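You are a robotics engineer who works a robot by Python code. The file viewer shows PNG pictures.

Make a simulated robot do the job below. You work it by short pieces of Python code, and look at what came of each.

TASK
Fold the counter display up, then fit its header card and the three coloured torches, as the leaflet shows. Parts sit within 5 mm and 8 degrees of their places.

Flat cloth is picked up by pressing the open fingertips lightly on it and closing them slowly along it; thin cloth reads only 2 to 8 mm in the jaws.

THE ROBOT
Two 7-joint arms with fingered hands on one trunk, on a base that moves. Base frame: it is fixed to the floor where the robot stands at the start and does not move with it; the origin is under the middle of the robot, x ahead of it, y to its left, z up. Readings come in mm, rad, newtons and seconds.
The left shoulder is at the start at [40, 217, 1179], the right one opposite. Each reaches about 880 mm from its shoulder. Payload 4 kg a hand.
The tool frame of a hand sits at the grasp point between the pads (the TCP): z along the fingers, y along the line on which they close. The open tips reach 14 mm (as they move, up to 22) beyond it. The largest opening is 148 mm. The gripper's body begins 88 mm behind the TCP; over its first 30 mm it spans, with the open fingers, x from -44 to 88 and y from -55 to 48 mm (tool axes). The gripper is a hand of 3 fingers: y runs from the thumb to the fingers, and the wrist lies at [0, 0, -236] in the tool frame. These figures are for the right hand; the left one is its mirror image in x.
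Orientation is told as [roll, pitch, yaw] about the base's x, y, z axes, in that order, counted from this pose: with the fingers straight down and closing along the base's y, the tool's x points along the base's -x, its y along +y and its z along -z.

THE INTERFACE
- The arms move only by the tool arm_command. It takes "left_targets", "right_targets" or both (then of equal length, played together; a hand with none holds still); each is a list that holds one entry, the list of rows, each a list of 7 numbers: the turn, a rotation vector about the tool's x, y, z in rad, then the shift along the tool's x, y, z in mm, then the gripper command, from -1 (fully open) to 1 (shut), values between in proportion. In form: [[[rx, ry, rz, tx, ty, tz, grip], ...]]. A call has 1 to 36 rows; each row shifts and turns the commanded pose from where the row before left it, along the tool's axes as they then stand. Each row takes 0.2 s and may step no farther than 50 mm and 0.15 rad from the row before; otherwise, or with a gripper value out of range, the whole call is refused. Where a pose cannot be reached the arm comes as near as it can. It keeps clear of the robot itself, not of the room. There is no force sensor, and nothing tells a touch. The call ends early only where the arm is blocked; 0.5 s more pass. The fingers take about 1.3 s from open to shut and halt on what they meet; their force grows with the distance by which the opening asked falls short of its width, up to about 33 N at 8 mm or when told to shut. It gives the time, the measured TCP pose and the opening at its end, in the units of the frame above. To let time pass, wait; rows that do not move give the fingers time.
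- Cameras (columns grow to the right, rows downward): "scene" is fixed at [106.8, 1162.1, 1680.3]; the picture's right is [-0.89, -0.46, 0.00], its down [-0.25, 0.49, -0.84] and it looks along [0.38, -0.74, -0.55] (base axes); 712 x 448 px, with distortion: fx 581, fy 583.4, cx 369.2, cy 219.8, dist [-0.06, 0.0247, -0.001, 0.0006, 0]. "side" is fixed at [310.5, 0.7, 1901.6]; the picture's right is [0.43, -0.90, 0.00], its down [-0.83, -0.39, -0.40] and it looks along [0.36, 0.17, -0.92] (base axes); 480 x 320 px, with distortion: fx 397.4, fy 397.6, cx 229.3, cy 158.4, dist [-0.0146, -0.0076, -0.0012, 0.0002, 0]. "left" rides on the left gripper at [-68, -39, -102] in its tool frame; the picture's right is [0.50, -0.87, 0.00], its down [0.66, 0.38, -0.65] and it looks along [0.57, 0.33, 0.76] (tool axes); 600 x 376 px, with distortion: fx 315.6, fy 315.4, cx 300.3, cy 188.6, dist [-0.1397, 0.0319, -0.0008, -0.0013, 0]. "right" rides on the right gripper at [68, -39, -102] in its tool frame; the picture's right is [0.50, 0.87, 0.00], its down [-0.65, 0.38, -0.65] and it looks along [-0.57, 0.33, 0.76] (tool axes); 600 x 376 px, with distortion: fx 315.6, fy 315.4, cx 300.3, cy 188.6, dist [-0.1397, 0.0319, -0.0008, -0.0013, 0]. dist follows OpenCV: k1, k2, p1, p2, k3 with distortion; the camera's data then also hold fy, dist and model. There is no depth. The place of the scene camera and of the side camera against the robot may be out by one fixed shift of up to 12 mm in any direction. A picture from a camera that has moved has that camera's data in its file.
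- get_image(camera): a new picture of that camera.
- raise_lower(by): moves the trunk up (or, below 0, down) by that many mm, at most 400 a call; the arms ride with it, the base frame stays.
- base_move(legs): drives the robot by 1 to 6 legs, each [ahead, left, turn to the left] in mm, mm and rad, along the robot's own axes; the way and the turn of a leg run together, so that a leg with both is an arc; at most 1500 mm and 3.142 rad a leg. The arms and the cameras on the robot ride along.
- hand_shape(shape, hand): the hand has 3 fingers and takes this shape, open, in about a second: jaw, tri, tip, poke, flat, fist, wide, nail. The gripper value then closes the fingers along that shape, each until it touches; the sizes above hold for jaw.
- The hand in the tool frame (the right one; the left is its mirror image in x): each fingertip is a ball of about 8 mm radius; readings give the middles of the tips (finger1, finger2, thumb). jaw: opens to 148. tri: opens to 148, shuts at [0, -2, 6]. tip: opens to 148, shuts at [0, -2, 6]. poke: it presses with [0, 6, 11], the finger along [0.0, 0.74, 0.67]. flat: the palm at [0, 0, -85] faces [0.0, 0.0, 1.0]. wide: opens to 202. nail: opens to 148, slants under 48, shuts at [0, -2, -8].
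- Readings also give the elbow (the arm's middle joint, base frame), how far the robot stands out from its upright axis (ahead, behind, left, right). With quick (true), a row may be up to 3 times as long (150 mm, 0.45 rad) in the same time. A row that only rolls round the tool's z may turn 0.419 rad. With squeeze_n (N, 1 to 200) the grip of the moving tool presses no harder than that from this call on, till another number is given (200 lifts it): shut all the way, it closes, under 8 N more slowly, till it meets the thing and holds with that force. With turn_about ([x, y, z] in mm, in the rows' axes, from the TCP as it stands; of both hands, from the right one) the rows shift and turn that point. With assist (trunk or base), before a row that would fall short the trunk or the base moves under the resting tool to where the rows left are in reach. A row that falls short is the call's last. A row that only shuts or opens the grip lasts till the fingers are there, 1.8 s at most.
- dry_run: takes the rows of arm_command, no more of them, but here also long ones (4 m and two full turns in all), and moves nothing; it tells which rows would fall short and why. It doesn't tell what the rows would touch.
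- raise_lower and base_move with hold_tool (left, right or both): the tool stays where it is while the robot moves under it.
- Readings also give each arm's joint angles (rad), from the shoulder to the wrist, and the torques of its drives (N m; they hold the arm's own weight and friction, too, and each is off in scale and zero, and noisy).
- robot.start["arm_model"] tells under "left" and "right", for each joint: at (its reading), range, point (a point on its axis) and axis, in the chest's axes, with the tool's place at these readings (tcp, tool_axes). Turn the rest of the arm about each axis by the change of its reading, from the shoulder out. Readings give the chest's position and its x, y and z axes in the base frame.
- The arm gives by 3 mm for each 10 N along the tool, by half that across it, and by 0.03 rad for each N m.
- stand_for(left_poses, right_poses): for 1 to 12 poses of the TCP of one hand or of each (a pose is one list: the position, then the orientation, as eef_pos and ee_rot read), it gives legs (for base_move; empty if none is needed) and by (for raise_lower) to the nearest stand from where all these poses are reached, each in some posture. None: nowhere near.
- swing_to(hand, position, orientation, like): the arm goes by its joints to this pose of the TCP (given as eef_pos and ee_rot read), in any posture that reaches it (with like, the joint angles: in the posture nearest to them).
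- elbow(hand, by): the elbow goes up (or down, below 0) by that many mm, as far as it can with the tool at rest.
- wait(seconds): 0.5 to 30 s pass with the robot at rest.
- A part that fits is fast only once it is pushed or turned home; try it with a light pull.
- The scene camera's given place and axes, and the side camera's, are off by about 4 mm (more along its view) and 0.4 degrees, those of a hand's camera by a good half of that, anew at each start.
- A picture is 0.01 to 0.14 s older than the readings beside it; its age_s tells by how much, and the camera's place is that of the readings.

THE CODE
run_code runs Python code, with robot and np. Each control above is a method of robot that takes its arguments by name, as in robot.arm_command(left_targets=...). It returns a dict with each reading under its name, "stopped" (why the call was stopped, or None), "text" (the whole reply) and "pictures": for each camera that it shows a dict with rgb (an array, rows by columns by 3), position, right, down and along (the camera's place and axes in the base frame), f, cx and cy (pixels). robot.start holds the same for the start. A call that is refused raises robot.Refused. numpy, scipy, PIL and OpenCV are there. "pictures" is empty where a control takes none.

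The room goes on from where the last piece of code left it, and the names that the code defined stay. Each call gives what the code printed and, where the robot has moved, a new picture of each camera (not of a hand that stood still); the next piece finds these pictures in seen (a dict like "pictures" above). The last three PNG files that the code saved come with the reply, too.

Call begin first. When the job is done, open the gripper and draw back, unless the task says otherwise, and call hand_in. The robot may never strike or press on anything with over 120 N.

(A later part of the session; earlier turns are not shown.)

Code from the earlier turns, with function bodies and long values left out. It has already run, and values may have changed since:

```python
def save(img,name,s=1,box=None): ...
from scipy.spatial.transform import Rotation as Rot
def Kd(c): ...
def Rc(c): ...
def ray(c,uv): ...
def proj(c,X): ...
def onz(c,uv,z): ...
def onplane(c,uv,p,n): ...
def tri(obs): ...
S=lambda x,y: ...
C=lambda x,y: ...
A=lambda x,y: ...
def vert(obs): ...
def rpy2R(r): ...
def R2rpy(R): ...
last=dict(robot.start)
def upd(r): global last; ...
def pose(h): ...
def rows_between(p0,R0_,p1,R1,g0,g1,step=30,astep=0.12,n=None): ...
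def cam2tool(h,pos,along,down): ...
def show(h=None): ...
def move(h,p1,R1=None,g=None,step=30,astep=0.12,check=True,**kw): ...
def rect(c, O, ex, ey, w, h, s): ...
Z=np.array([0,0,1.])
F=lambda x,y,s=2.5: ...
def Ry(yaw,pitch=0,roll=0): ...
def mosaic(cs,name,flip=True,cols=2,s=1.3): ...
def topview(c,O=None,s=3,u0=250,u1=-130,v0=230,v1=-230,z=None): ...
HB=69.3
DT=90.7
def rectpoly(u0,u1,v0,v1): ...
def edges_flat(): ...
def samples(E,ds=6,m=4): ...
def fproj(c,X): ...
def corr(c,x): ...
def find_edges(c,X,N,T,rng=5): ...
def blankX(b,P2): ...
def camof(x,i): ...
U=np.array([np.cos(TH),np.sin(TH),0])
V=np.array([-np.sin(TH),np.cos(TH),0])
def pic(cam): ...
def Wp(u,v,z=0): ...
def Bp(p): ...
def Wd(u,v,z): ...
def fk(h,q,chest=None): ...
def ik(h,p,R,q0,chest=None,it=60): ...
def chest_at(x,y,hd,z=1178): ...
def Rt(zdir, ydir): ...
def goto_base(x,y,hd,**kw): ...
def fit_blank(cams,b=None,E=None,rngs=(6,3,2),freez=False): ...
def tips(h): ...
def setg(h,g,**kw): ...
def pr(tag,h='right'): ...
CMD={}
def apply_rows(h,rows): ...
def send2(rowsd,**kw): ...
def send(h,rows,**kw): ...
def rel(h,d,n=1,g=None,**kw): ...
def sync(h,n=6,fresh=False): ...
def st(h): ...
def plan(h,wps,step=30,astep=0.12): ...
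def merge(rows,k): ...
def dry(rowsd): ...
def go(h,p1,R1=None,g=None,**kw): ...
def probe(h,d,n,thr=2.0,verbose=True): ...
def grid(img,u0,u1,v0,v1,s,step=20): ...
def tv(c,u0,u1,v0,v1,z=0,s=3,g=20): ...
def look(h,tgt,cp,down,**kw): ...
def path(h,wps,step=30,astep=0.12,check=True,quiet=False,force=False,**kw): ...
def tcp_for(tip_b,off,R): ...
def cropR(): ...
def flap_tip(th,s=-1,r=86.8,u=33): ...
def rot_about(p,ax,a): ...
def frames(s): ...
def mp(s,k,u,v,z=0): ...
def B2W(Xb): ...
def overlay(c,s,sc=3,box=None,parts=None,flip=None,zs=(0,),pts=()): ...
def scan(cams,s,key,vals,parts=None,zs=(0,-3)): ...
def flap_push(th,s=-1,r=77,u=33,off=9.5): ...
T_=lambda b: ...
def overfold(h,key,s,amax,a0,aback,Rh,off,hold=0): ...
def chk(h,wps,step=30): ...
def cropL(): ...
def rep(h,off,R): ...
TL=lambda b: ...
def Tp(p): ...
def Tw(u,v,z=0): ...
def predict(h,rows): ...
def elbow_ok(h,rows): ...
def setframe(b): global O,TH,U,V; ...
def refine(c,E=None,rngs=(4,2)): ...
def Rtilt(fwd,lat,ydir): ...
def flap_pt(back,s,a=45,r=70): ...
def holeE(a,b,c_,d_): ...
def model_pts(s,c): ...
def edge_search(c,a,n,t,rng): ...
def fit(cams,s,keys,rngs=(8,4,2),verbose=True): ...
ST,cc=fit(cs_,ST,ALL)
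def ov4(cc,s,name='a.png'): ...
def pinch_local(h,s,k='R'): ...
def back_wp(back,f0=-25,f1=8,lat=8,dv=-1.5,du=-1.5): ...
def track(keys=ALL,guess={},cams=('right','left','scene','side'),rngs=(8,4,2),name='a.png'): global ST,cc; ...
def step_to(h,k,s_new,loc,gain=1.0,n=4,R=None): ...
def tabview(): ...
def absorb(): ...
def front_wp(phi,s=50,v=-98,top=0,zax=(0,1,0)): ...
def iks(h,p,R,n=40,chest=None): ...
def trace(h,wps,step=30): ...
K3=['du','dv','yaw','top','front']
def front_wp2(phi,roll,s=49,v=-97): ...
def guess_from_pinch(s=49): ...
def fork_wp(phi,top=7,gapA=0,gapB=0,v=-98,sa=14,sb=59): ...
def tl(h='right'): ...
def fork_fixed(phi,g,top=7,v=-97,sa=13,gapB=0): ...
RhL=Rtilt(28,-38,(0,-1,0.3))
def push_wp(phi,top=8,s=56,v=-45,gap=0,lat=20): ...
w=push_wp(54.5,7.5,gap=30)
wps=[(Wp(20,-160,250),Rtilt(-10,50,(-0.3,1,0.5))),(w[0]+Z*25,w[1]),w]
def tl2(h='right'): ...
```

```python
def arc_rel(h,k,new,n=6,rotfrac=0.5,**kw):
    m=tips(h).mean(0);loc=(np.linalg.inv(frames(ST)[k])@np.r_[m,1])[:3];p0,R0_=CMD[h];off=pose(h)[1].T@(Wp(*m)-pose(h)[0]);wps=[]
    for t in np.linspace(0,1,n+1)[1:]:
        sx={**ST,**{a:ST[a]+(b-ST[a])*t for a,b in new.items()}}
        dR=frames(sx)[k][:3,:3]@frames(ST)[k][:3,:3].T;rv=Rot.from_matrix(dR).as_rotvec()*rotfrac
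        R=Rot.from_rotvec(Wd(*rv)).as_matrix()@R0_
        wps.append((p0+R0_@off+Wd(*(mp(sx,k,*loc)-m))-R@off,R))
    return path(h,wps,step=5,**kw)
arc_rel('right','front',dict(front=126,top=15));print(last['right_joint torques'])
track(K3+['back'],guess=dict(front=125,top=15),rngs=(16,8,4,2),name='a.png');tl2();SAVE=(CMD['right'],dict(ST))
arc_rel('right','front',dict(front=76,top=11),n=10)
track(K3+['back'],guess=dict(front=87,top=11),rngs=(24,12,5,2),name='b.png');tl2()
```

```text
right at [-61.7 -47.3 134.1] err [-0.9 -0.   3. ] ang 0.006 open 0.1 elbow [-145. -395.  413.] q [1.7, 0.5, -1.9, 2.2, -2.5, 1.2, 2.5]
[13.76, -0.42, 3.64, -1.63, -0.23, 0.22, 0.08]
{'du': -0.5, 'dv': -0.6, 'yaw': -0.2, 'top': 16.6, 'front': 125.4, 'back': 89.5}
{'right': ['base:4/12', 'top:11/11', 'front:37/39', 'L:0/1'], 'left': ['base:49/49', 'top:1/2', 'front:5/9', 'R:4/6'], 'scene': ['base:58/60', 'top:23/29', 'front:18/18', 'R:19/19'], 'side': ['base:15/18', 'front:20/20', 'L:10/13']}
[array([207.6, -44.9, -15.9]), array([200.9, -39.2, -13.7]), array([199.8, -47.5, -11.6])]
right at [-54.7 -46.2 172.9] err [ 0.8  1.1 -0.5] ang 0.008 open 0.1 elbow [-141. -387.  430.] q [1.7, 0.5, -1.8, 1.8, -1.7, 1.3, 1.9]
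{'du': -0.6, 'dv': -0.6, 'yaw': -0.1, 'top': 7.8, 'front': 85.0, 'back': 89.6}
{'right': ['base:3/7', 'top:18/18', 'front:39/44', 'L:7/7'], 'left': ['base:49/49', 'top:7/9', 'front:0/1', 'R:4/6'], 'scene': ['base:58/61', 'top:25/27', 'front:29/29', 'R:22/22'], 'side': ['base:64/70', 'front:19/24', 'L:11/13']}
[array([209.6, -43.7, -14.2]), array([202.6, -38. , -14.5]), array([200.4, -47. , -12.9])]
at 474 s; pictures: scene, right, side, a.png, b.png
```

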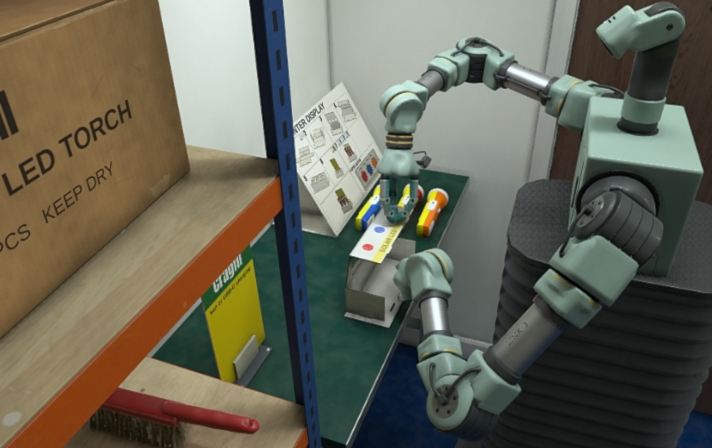

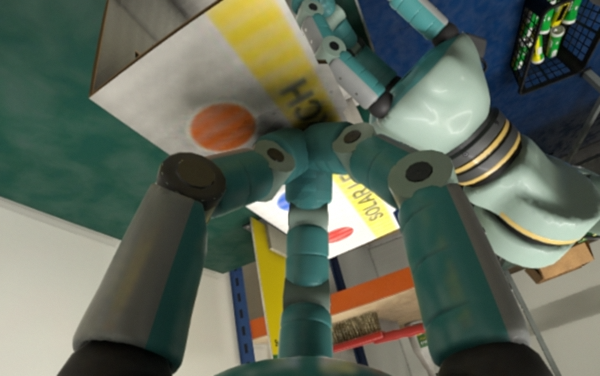

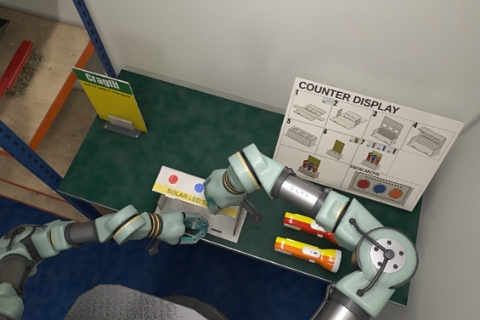

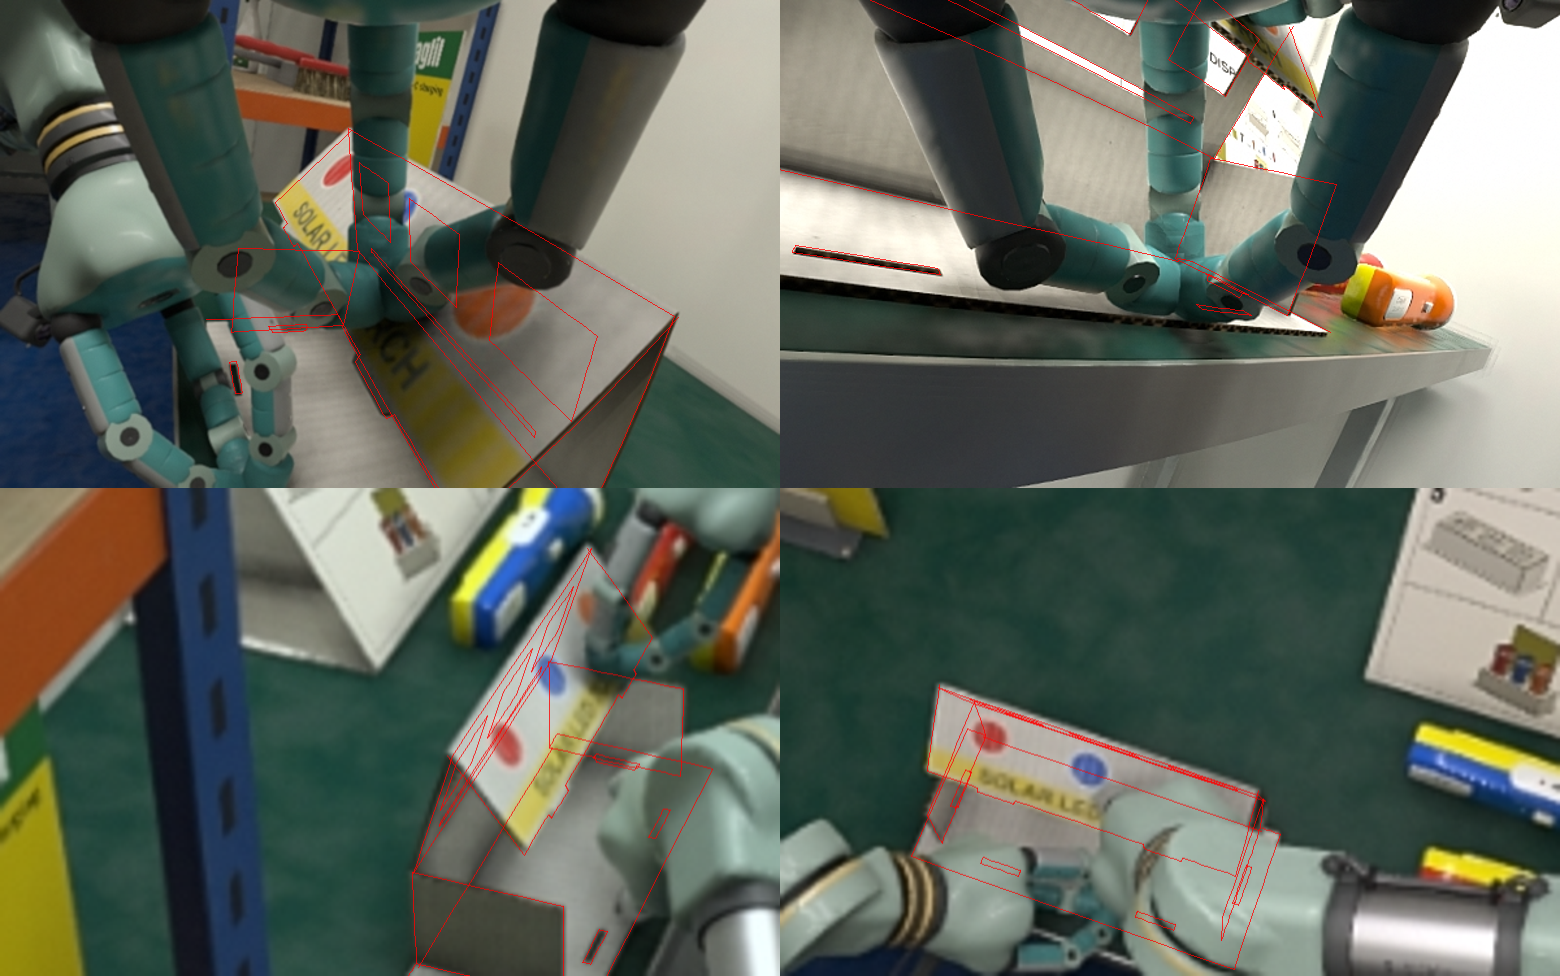

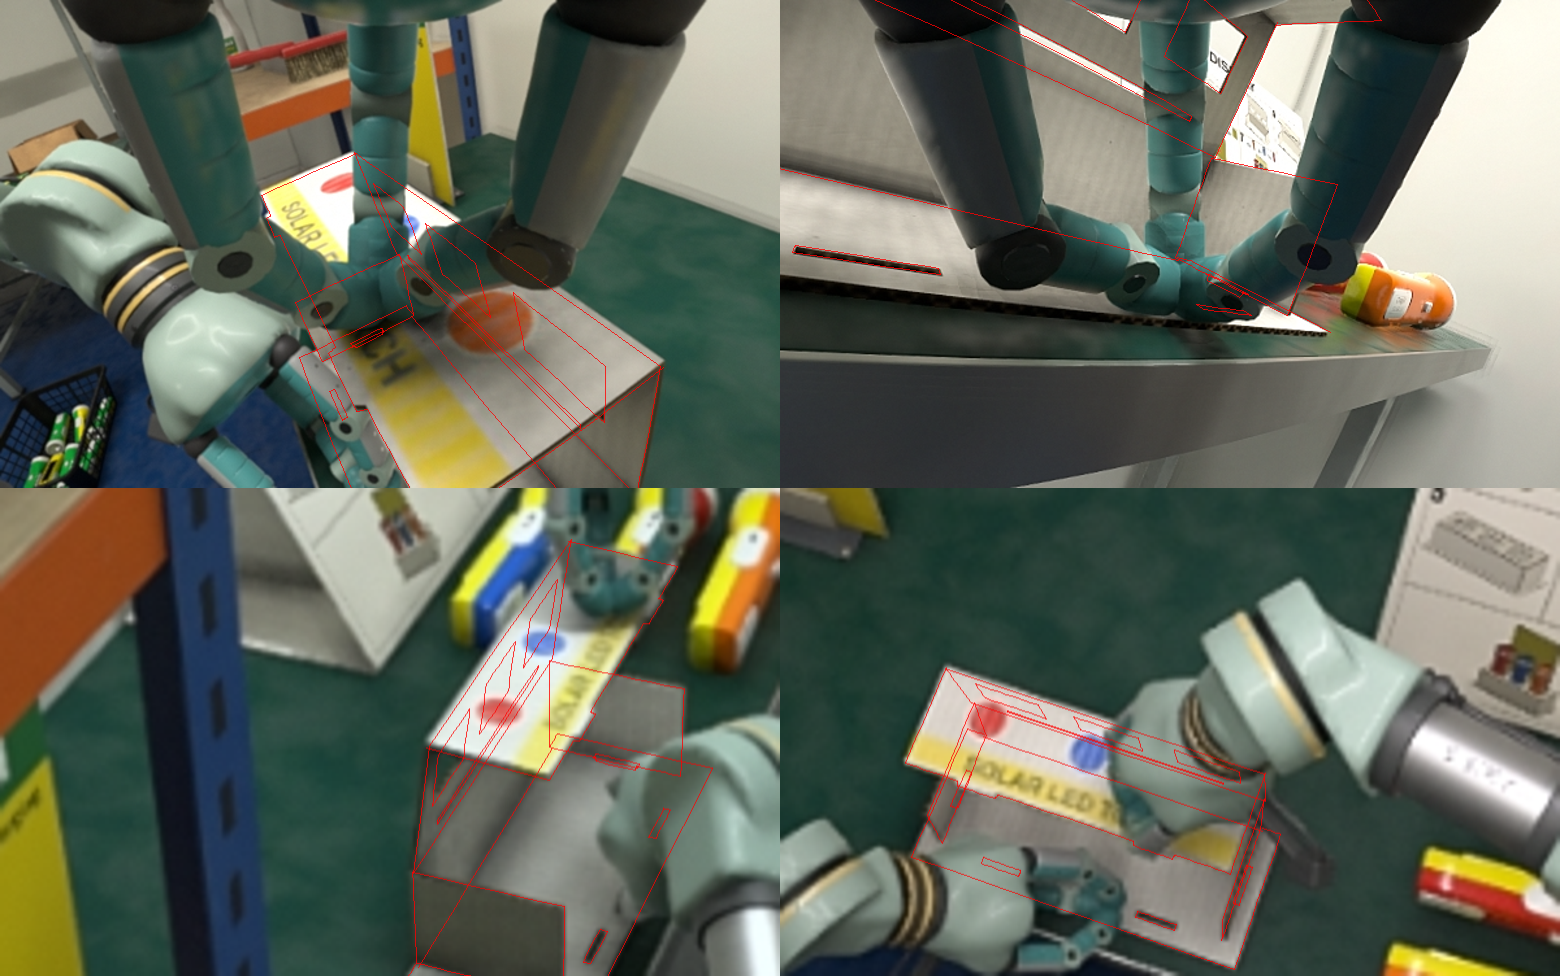

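```python
P85=CMD['right']
rel('right',(0,0,12),n=2)
track(K3+['back'],rngs=(8,4,2),name=None);tl2()
track(K3,guess=dict(back=90),rngs=(4,2),name=None)
```

```text
{'du': -0.7, 'dv': -0.4, 'yaw': -0.2, 'top': 7.8, 'front': 83.8, 'back': 89.6}
{'right': ['base:4/10', 'top:16/16', 'front:37/38', 'L:10/10'], 'left': ['base:49/49', 'top:1/3', 'front:0/1', 'R:5/6'], 'scene': ['base:58/59', 'top:26/27', 'front:36/36', 'R:22/22'], 'side': ['base:66/70', 'front:19/20', 'L:11/13']}
[array([211.5, -45.9, -24.9]), array([204.5, -40.2, -25.4]), array([202.2, -49.1, -23.8])]
{'du': -0.6, 'dv': -0.4, 'yaw': -0.2, 'top': 7.2, 'front': 84.0}
{'right': ['base:4/9', 'top:15/15', 'front:37/39', 'L:9/10'], 'left': ['base:49/49', 'top:1/2', 'front:0/1', 'R:3/5'], 'scene': ['base:58/59', 'top:25/27', 'front:35/35', 'R:23/23'], 'side': ['base:65/69', 'front:23/24', 'L:11/14']}
at 475 s; pictures: scene, right, side
```

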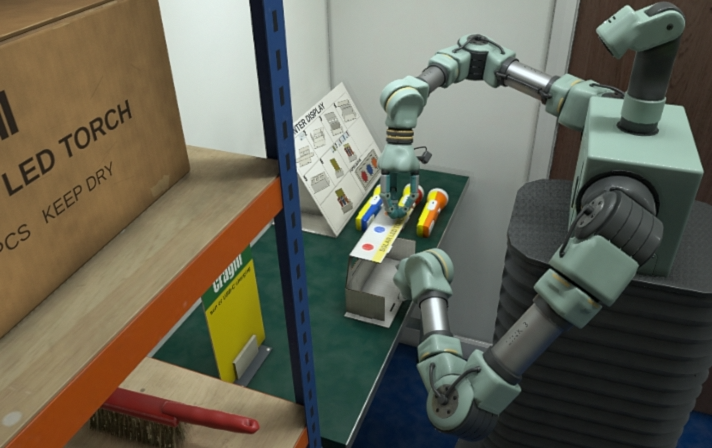

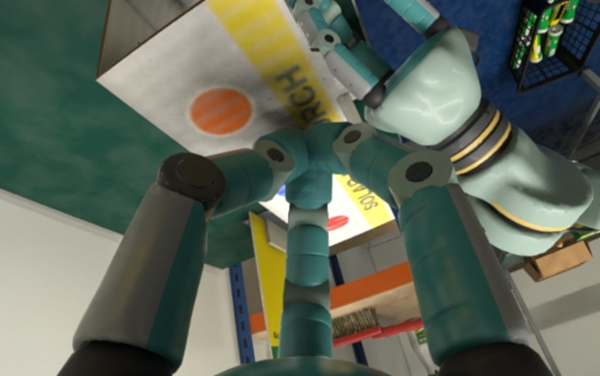

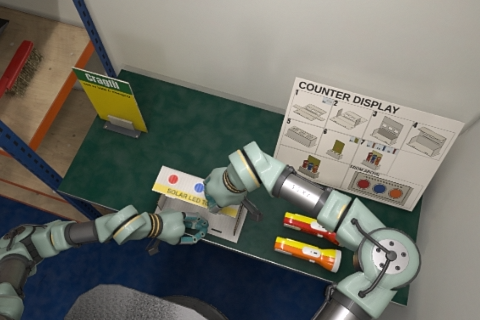

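```python
def midwp(a,b,bulge):
    return ((a[0]+b[0])/2+bulge,a[1]@Rot.from_rotvec(Rot.from_matrix(a[1].T@b[1]).as_rotvec()/2).as_matrix())
go('right',P85[0],P85[1],step=6,quiet=True)
ST.update(front=85.5,top=7.5)
arc_rel('right','front',dict(front=122,top=14),n=9,rotfrac=0.55)
track(K3+['back'],guess=dict(front=120,top=15),rngs=(16,8,4,2),name=None);tl2()
for i in range(3):
    if ST['front']>131.3: break
    arc_rel('right','front',dict(front=min(132.3,ST['front']+9),top=ST['top']),n=3,rotfrac=0.3)
    track(K3+['back'],guess=dict(front=min(132,ST['front']+7)),rngs=(12,6,3,2),name=None);tl2()
print(last['right_joint torques']);ov4(cc,ST,'a.png')
arc_rel('right','front',dict(front=84,top=8),n=10)
rel('right',(0,0,12),n=2)
track(K3,guess=dict(front=89,top=8,back=89.8),rngs=(12,5,2),name='b.png');tl2()
```

```text
right at [-62.9 -47.3 141. ] err [ 0.3 -0.   2.1] ang 0.006 open 0.1 elbow [-147. -397.  427.] q [1.7, 0.6, -1.9, 2.2, -2.3, 1.2, 2.4]
{'du': -0.6, 'dv': -0.2, 'yaw': -0.1, 'top': 14.1, 'front': 116.4, 'back': 90.2}
{'right': ['base:11/14', 'top:12/12', 'front:32/38', 'L:1/4'], 'left': ['base:48/48', 'top:3/4', 'front:8/10', 'R:3/5'], 'scene': ['base:58/60', 'top:21/27', 'front:18/18', 'R:17/17'], 'side': ['base:13/17', 'front:16/16', 'L:8/13']}
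[array([207.9, -45.3, -14. ]), array([201. , -39.5, -12.5]), array([200.4, -47.4, -11.2])]
right at [-60.4 -46.1 135.6] err [-0.6  1.1  2.7] ang 0.003 open 0.1 elbow [-145. -396.  421.] q [1.7, 0.5, -1.9, 2.2, -2.4, 1.2, 2.5]
{'du': -0.5, 'dv': -0.2, 'yaw': -0.2, 'top': 15.2, 'front': 126.0, 'back': 89.5}
{'right': ['base:8/13', 'top:10/10', 'front:36/39', 'L:1/3'], 'left': ['base:50/50', 'top:1/2', 'front:5/10', 'R:4/6'], 'scene': ['base:58/60', 'top:24/28', 'front:18/18', 'R:20/21'], 'side': ['base:9/13', 'front:19/19', 'L:11/16']}
[array([207.9, -44.2, -16.8]), array([201.2, -38.5, -14.5]), array([200.8, -46.3, -13.1])]
right at [-57.1 -47.1 131.8] err [-0.   0.2  2.9] ang 0.005 open 0.1 elbow [-143. -395.  418.] q [1.7, 0.5, -1.9, 2.2, -2.5, 1.2, 2.5]
{'du': -0.3, 'dv': -0.3, 'yaw': -0.2, 'top': 14.0, 'front': 131.2, 'back': 89.6}
{'right': ['base:9/12', 'top:10/10', 'front:38/43', 'L:0/1'], 'left': ['base:49/49', 'top:0/1', 'front:5/9', 'R:4/6'], 'scene': ['base:58/61', 'top:20/29', 'front:20/21', 'R:19/20'], 'side': ['base:14/18', 'front:21/21', 'L:12/15']}
[array([209. , -44.9, -16. ]), array([202.4, -39.2, -13.5]), array([202.1, -47.1, -12. ])]
right at [-58.6 -47.2 129. ] err [-2.1  0.   0.8] ang 0.003 open 0.1 elbow [-148. -394.  417.] q [1.7, 0.5, -1.9, 2.2, -2.5, 1.2, 2.5]
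{'du': -0.3, 'dv': -0.3, 'yaw': -0.1, 'top': 11.4, 'front': 132.3, 'back': 90.1}
{'right': ['base:10/13', 'top:11/11', 'front:47/47'], 'left': ['base:49/49', 'top:0/2', 'front:7/11', 'R:3/5'], 'scene': ['base:58/61', 'top:19/23', 'front:23/24', 'R:19/22'], 'side': ['base:13/17', 'top:0/11', 'front:22/22', 'L:13/17']}
[array([214.4, -45. , -16.4]), array([207.7, -39.3, -14. ]), array([207.4, -47.2, -12.6])]
[14.12, 0.56, 4.02, -0.98, -0.21, 0.14, 0.01]
right at [-60.1 -48.6 173.2] err [-0.6 -1.3  0.8] ang 0.005 open 0.1 elbow [-145. -387.  445.] q [1.8, 0.5, -1.8, 1.9, -1.7, 1.2, 2.0]
{'du': -0.6, 'dv': -0.6, 'yaw': -0.1, 'top': 6.4, 'front': 96.3}
{'right': ['base:3/10', 'top:14/14', 'front:34/34', 'L:10/10'], 'left': ['base:48/48', 'top:3/5', 'front:0/1', 'R:5/6'], 'scene': ['base:58/58', 'top:22/23', 'front:31/33', 'R:22/23'], 'side': ['base:61/65', 'front:16/18', 'L:11/14']}
[array([209.4, -45.6, -35. ]), array([202.3, -40. , -34.5]), array([200.2, -48.4, -32.2])]
at 484 s; pictures: scene, side, a.png, b.png
```

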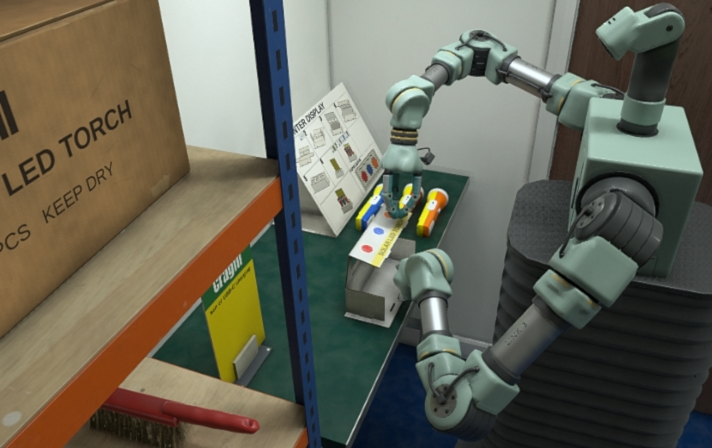

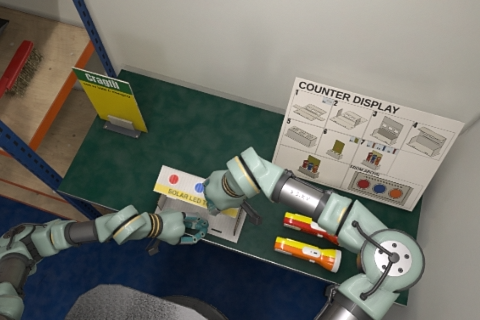

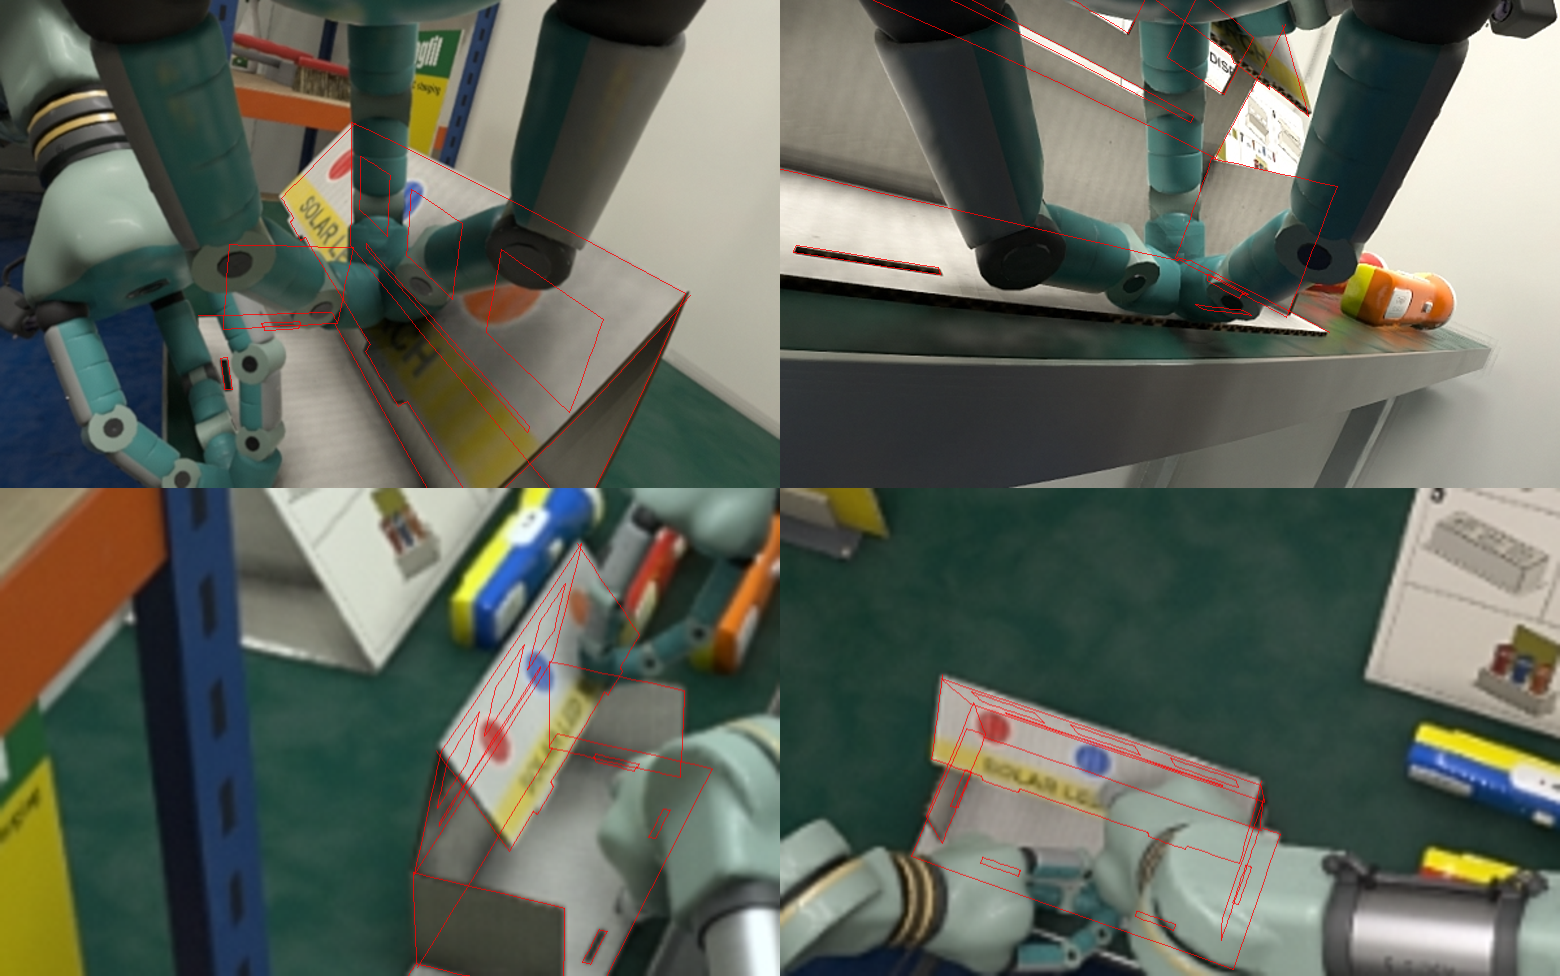

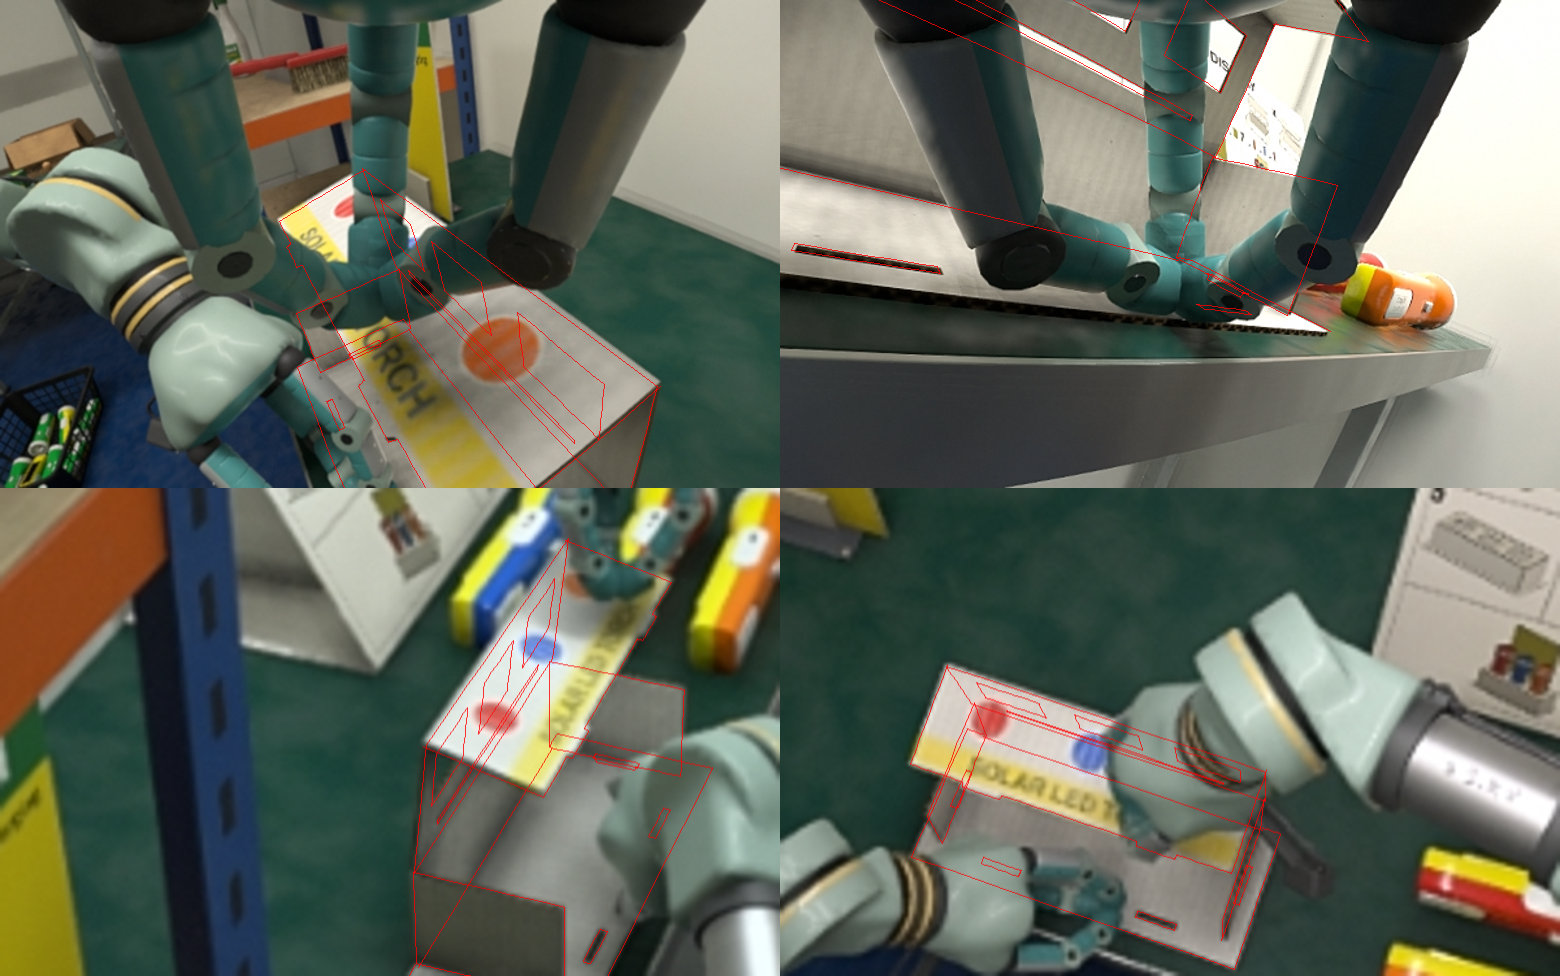

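```python
rel('left',(0,0,14),n=3)
go('left',Wp(-150,50,90),step=20)
cp=Wp(-215,175,150);p1,R1=cam2tool('left',cp,Wp(-80,30,30)-cp,Wd(0,0,1))
print(Bp(p1),[Bp(p1+R1@np.array(t)).round() for t in [[-71,41,6],[71,41,6],[0,-82,6]]]);chk('left',[(p1,R1)])
upd(robot.wait(seconds=15))
track(K3+['back'],rngs=(8,4,2))
```

```text
left at [-150.5   50.4   90. ] err [-0.5  0.4 -0. ] ang 0.002 open 0.0 elbow [-334.  442.  162.] q [0.6, 0.8, -0.9, 2.5, -2.7, 1.4, 2.4]
[-142.77   97.14   78.47] [array([-220.,   76.,   60.]), array([-88.,  39.,  98.]), array([-116.,  173.,   60.])]
left pred q [ 1.05  0.73 -1.24  2.35 -2.67  1.9   2.12] elbow [-237.  399.  243.] wrist [-189.  131.  303.] dry True
{'du': -0.4, 'dv': -0.6, 'yaw': -0.1, 'top': 6.7, 'front': 95.7, 'back': 89.7}
{'right': ['base:37/37', 'top:13/13', 'front:33/33', 'L:10/11'], 'left': ['base:109/109', 'top:2/3', 'L:42/42', 'R:16/16'], 'scene': ['base:77/78', 'top:21/22', 'front:31/32', 'R:23/24'], 'side': ['base:92/94', 'front:18/20', 'L:11/16']}
at 503 s; pictures: scene, left, side, a.png
```

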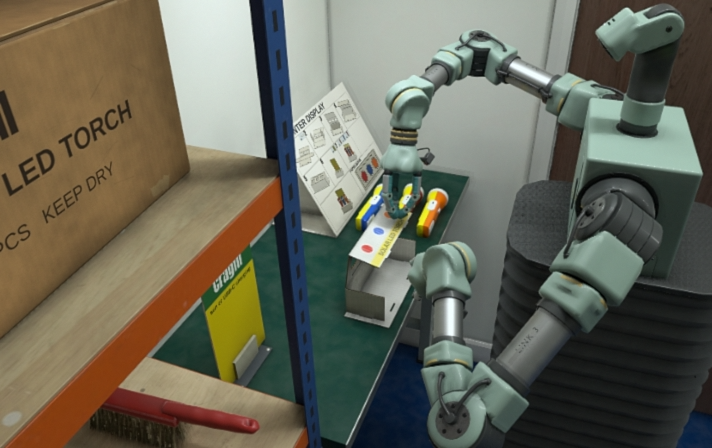

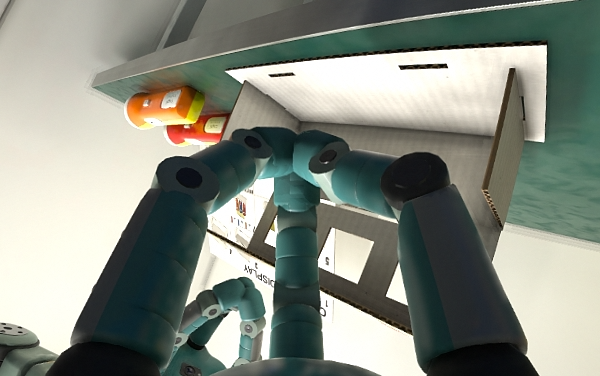

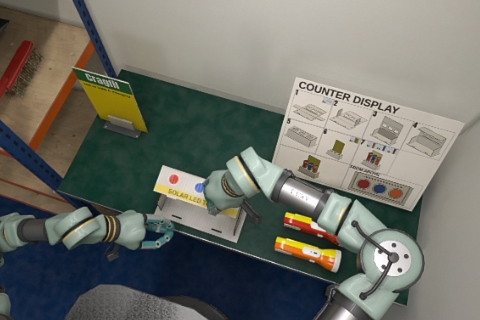

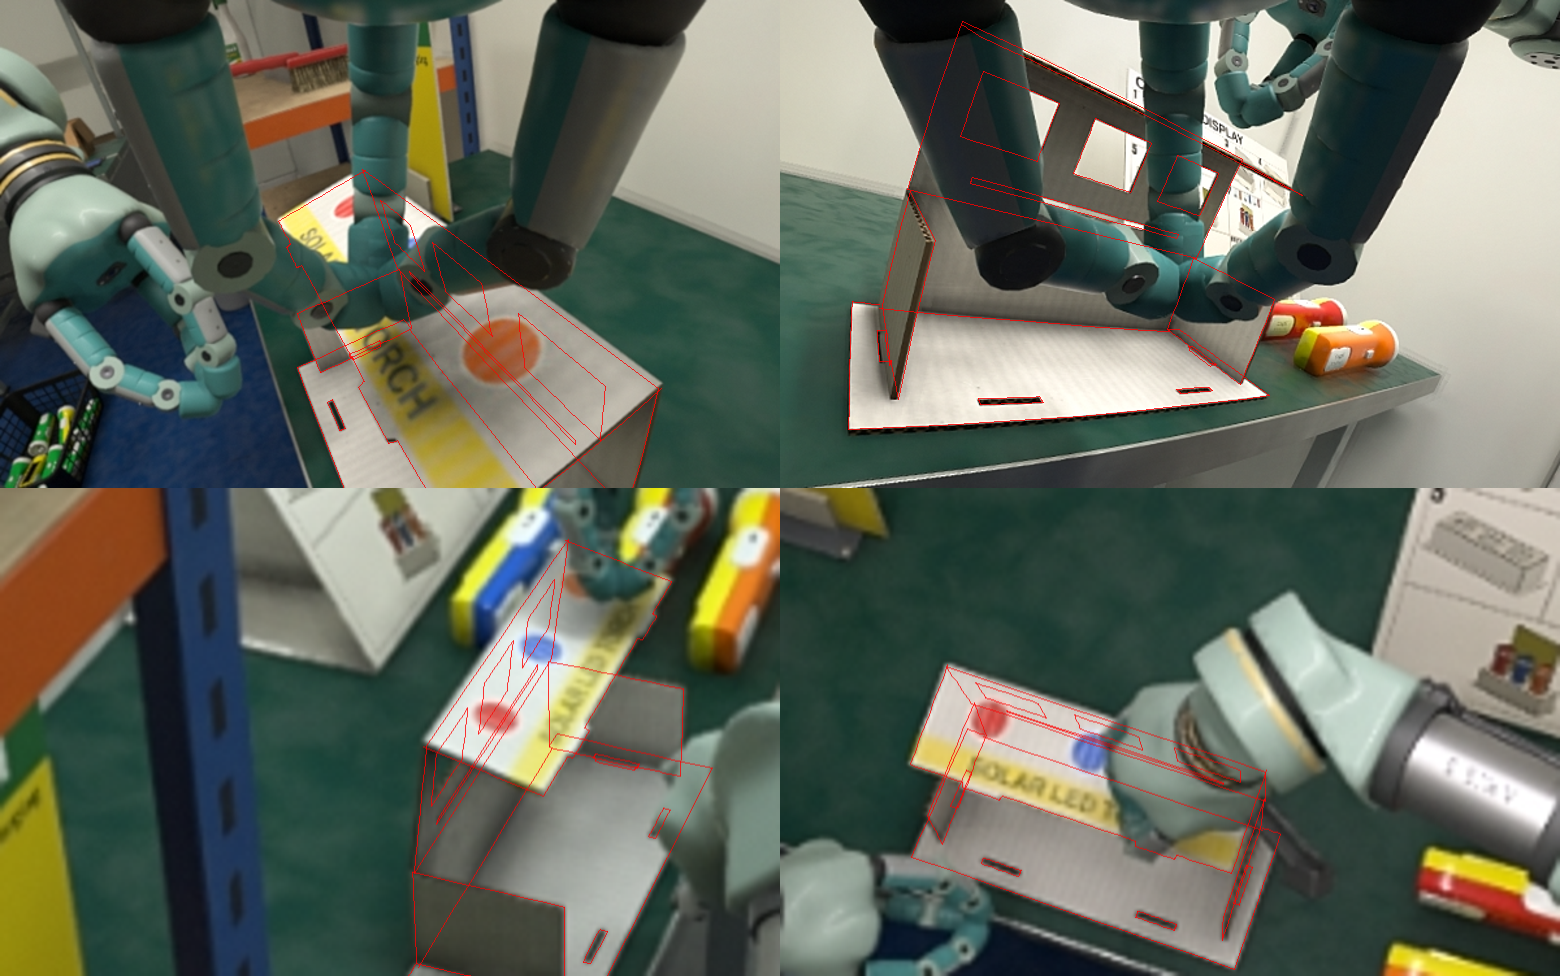

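```python
absorb()
go('left',Wp(-185,105,85),step=20)
def close_wp(tau,pre=2.5,v=-15,f0=-15,f1=5):
    sx={**ST,'top':tau,'back':90};R=Rtilt(f0+(f1-f0)*tau/90,0,(-1,0,0))
    c_=mp(sx,'top',HB+DT+1,v,-2.5);return (Wp(*c_)-R@np.array([0,-1.0,5.6+9-pre]),R)
w=close_wp(7,pre=-25)
trace('right',[w]+[close_wp(t) for t in range(7,91,10)])
go('right',*w,step=15);go('right',*close_wp(7,pre=0),step=6)
def tl3(h='right'):
    Fi=np.linalg.inv(frames(ST)['top']);print([(Fi@np.r_[t,1])[:3].round(1) for t in tips(h)])
path('right',[close_wp(t,pre=min(2.5,1+(t-7)/6)) for t in np.linspace(7,25,8)],step=5);print(last['right_joint torques'])
track(K3+['back'],guess=dict(top=24),rngs=(24,12,5,2));tl3()
```

```text
frame: table coords [  0.6 -23.7   0. ] yaw -0.85
left hand would fall short: row 3, 4 (row 3: joint 4 at its end (1 is at the shoulder); short by 9.0 mm and 0.0 rad; the last pose is in reach with the trunk moved by 50.0 mm; with assist the robot looks for a place from which the rows are in reach)
left fingertips at the last pose, as now bent (base frame): [[423.0, 292.0, 884.0], [432.0, 294.0, 888.0], [427.0, 301.0, 883.0]]
Traceback (most recent call last):
  File "code74", line 3, in <module>
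    go('left',Wp(-185,105,85),step=20)
    ~~^^^^^^^^^^^^^^^^^^^^^^^^^^^^^^^^
  File "code22", line 59, in go
    def go(h,p1,R1=None,g=None,**kw): return path(h,[(p1,R1,g)],**kw)
                                             ~~~~^^^^^^^^^^^^^^^^^^^^
  File "code25", line 22, in path
    if check and not dry({h:rows}): raise RuntimeError('unreachable')
                                    ^^^^^^^^^^^^^^^^^^^^^^^^^^^^^^^^^
RuntimeError: unreachable
at 503 s; pictures: scene, side
```

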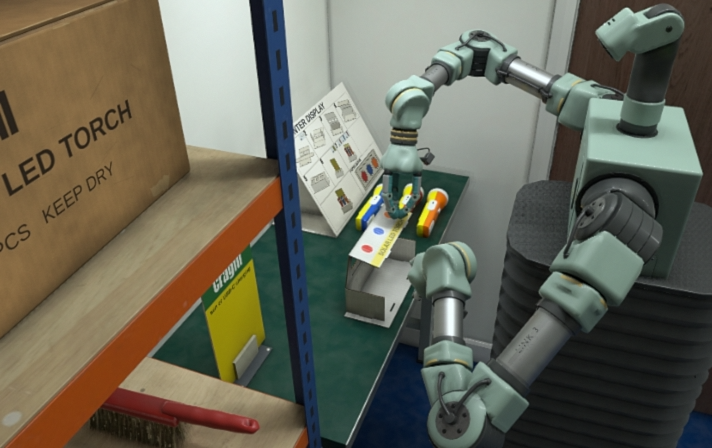

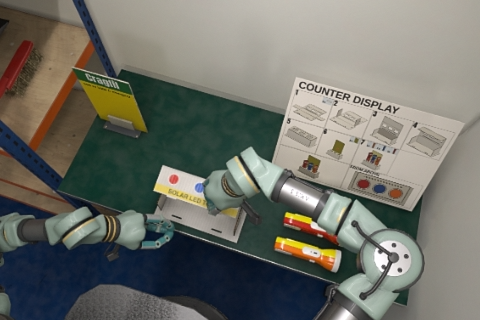

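```python
Rv=Rtilt(10,-25,(0.1,-1,0.2));chk('left',[(Wp(-150,135,75),Rv)])
go('left',Wp(-150,135,75),Rv,step=20);print(Tp(last['left_elbow']))
def close_wp(tau,pre=2.5,v=-15,f0=-15,f1=5):
    sx={**ST,'top':tau,'back':90};R=Rtilt(f0+(f1-f0)*tau/90,0,(-1,0,0))
    c_=mp(sx,'top',HB+DT+1,v,-2.5);return (Wp(*c_)-R@np.array([0,-1.0,5.6+9-pre]),R)
w=close_wp(7,pre=-25)
trace('right',[w]+[close_wp(t) for t in range(7,91,10)])
go('right',*w,step=15);go('right',*close_wp(7,pre=0),step=6)
def tl3(h='right'):
    Fi=np.linalg.inv(frames(ST)['top']);print([(Fi@np.r_[t,1])[:3].round(1) for t in tips(h)])
path('right',[close_wp(t,pre=min(2.5,1+(t-7)/6)) for t in np.linspace(7,25,8)],step=5);print(last['right_joint torques'])
track(K3+['back'],guess=dict(top=24),rngs=(24,12,5,2));tl3()
```

```text
left pred q [ 0.78  0.92 -0.93  2.31 -2.4   1.65  2.33] elbow [-314.  452.  221.] wrist [-183.  214.  285.] dry True
left at [-153.5  136.1   75.8] err [-3.5  1.1  0.8] ang 0.005 open 0.0 elbow [-325.  471.  222.] q [0.8, 0.9, -0.9, 2.3, -2.4, 1.7, 2.3]
[-317.62  452.26  221.7 ]
  q [ 1.81  0.44 -1.83  1.7  -1.55  1.36  1.57] elbow [-140. -381.  455.] wrist [ -23. -131.  412.]
  q [ 1.83  0.34 -1.86  1.54 -1.5   1.49  1.23] elbow [-132. -347.  462.] wrist [   4. -108.  417.]
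  q [ 1.84  0.24 -1.9   1.37 -1.48  1.61  0.89] elbow [-126. -310.  468.] wrist [ 27. -82. 422.]
  q [ 1.86  0.13 -1.96  1.21 -1.49  1.74  0.56] elbow [-124. -271.  472.] wrist [ 46. -54. 425.]
  q [ 1.82  0.08 -1.99  1.18 -1.51  1.74  0.46] elbow [-121. -255.  459.] wrist [ 47. -39. 400.]
  q [ 1.84  0.15 -1.96  1.45 -1.56  1.59  0.72] elbow [-123. -280.  467.] wrist [ -3. -39. 395.]
  q [ 1.84  0.19 -1.96  1.65 -1.65  1.46  0.95] elbow [-124. -292.  467.] wrist [-47. -38. 378.]
  q [ 1.82  0.19 -2.    1.79 -1.78  1.37  1.17] elbow [-122. -293.  459.] wrist [-84. -37. 352.]
  q [ 1.79  0.17 -2.05  1.88 -1.93  1.3   1.35] elbow [-119. -286.  446.] wrist [-111.  -37.  321.]
  q [ 1.79  0.17 -2.05  1.88 -1.93  1.3   1.35] elbow [-119. -286.  446.] wrist [-111.  -37.  321.]
right dry True
right at [ -0.9 -13.7 197.7] err [1.  1.3 0. ] ang 0.003 open 0.1 elbow [-120. -234.  478.] q [1.9, 0.1, -2.0, 1.2, -1.5, 1.8, 0.4]
right at [ -7.1 -14.6 175.7] err [0.6 0.4 2.3] ang 0.001 open 0.1 elbow [-120. -238.  464.] q [1.8, 0.1, -2.0, 1.2, -1.5, 1.7, 0.5]
right at [-36.9 -14.8 166.1] err [-0.1  0.2  2.7] ang 0.004 open 0.1 elbow [-121. -259.  466.] q [1.8, 0.2, -1.9, 1.4, -1.6, 1.6, 0.7]
[15.34, -0.42, 3.13, -1.84, -0.14, -0.42, 0.1]
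{'du': -0.3, 'dv': -0.4, 'yaw': 0.0, 'top': 25.3, 'front': 96.0, 'back': 89.9}
{'right': ['top:41/44', 'front:23/23'], 'left': ['base:64/64', 'top:7/8', 'front:23/23', 'L:27/27', 'R:14/14'], 'scene': ['base:54/55', 'front:26/26', 'L:1/1'], 'side': ['base:111/111', 'top:70/70', 'front:28/28', 'L:0/3']}
[array([171.3, -21.7,  -5.2]), array([171.5, -11.1,  -2.6]), array([167.7, -13.7, -10.3])]
at 511 s; pictures: scene, right, left, side, a.png
```

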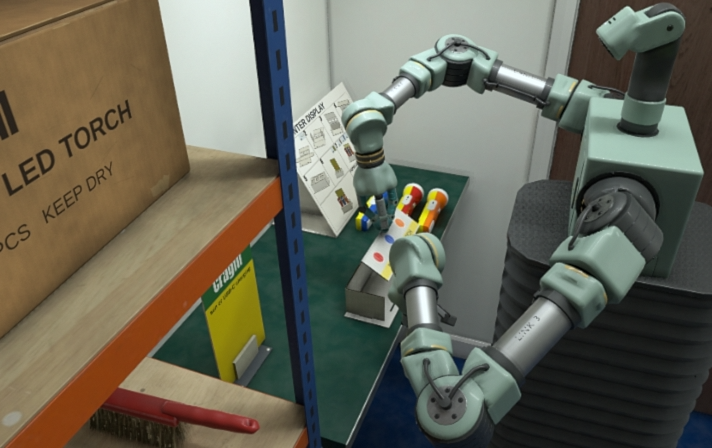

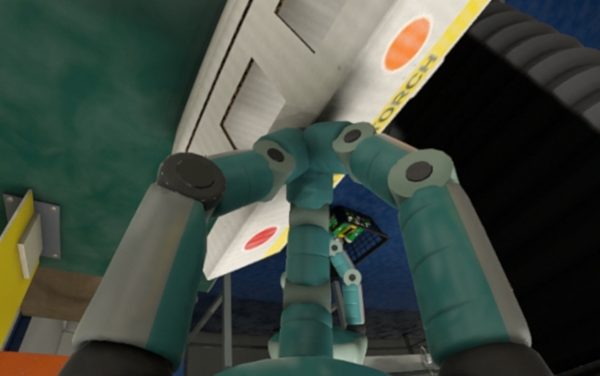

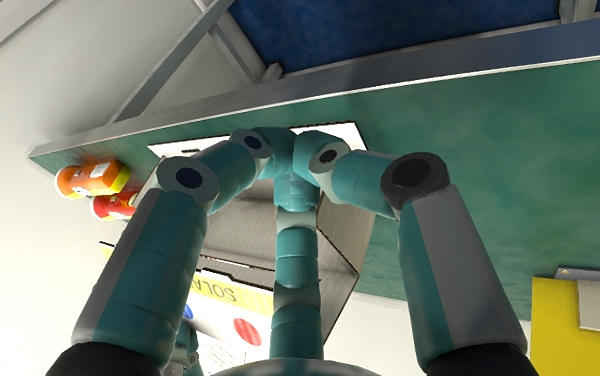

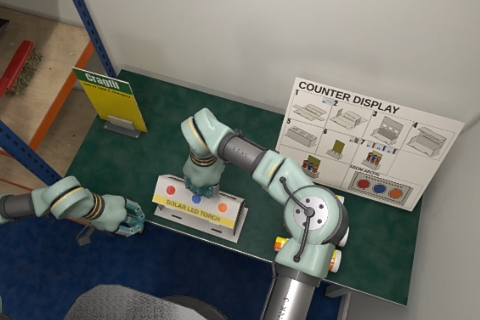

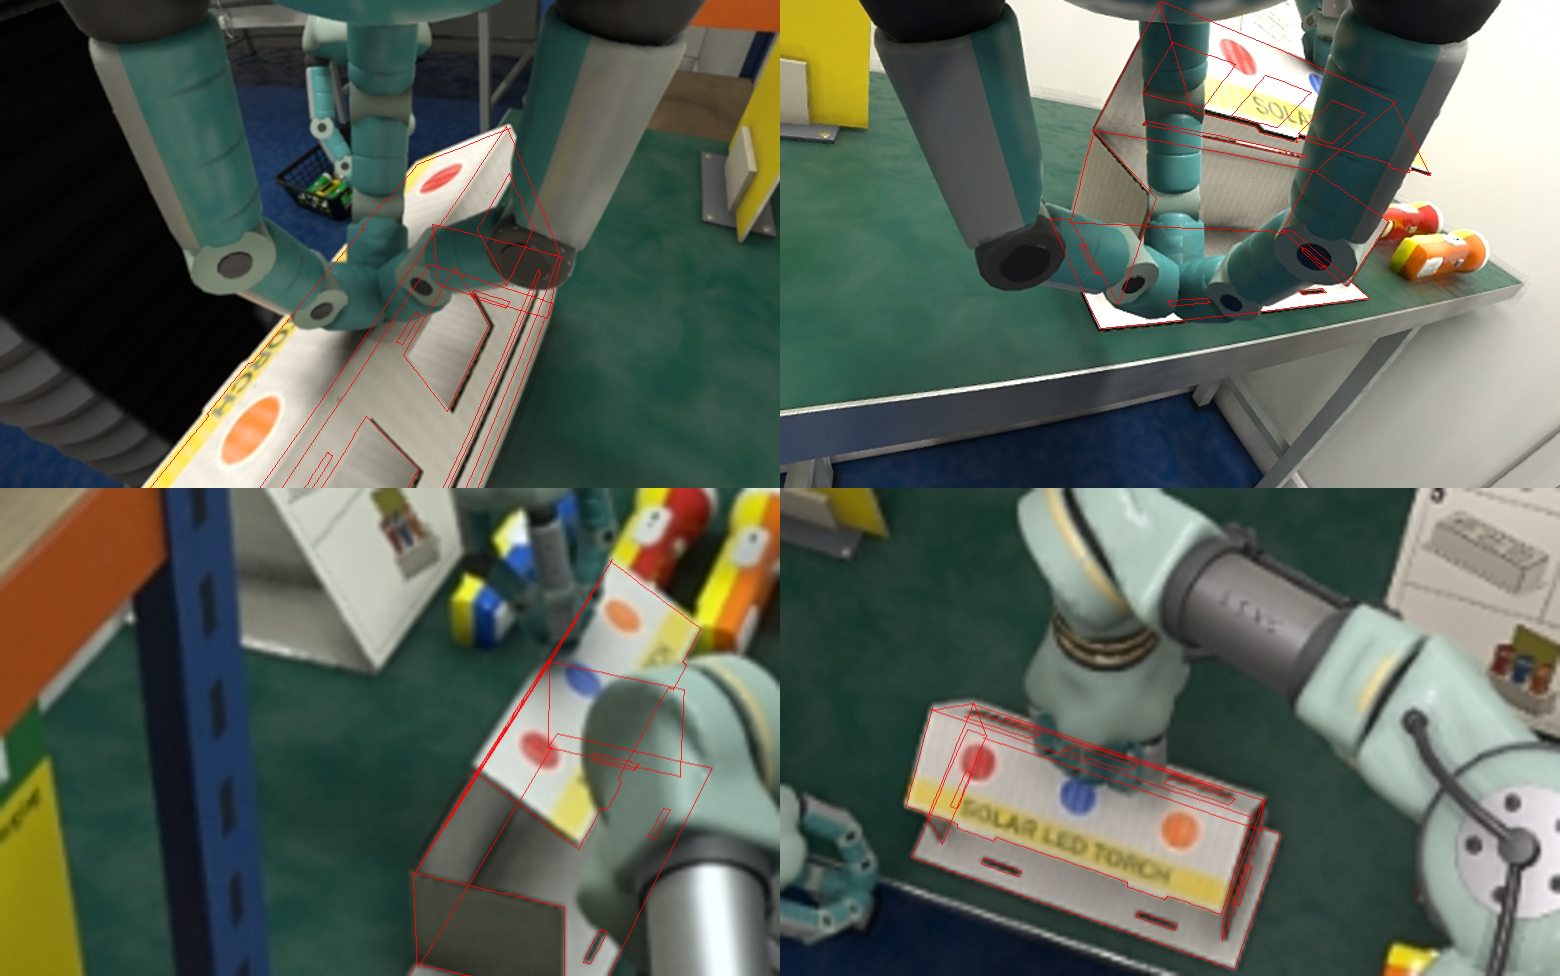

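```python
print(ST)
print(st('right'), st('left'))
```

```text
{'back': 89.9140995998148, 'top': 25.30750944766145, 'front': 96.00501510205397, 'L': 91.3, 'R': 89.87423801145455, 'du': -0.34263943765049953, 'dv': -0.3687554071723998, 'yaw': 0.03922972661428472}
right at [-36.9 -14.8 166.1] err [-0.1  0.2  2.7] ang 0.004 open 0.1 elbow [-121. -259.  466.] q [1.8, 0.2, -1.9, 1.4, -1.6, 1.6, 0.7]
left at [-152.9  135.7   76.6] err [-2.9  0.7  1.6] ang 0.006 open 0.0 elbow [-324.  474.  222.] q [0.8, 0.9, -0.9, 2.3, -2.4, 1.7, 2.3]
None None
at 511 s; pictures: none, as the robot has not moved
```

```python
path('right',[close_wp(t) for t in (32,40,48,55)],step=5)
track(K3+['back'],guess=dict(top=55),rngs=(24,12,5,2));print(ST);tl3()
```

```text
right at [-75.  -13.3 134.8] err [0.3 2.1 1.4] ang 0.001 open 0.1 elbow [-120. -274.  463.] q [1.8, 0.2, -1.9, 1.7, -1.7, 1.5, 1.1]
{'du': -0.2, 'dv': -0.3, 'yaw': 0.0, 'top': 55.8, 'front': 87.2, 'back': 89.7}
{'right': ['top:43/51', 'front:1/5'], 'left': ['base:65/65', 'top:15/15', 'front:7/11', 'L:27/27', 'R:7/7'], 'scene': ['base:52/53', 'top:111/111', 'front:8/13'], 'side': ['base:37/37', 'top:121/123', 'front:76/79']}
{'back': 89.68947412223655, 'top': 55.825444019802134, 'front': 87.20186908460558, 'L': 91.3, 'R': 89.87423801145455, 'du': -0.19276942180810167, 'dv': -0.266247615490443, 'yaw': 0.005583610628130439}
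[array([170.2, -20.3,  -8. ]), array([169.9,  -8.6,  -4.9]), array([162.3, -13. , -11. ])]
at 514 s; pictures: scene, right, side, a.png
```

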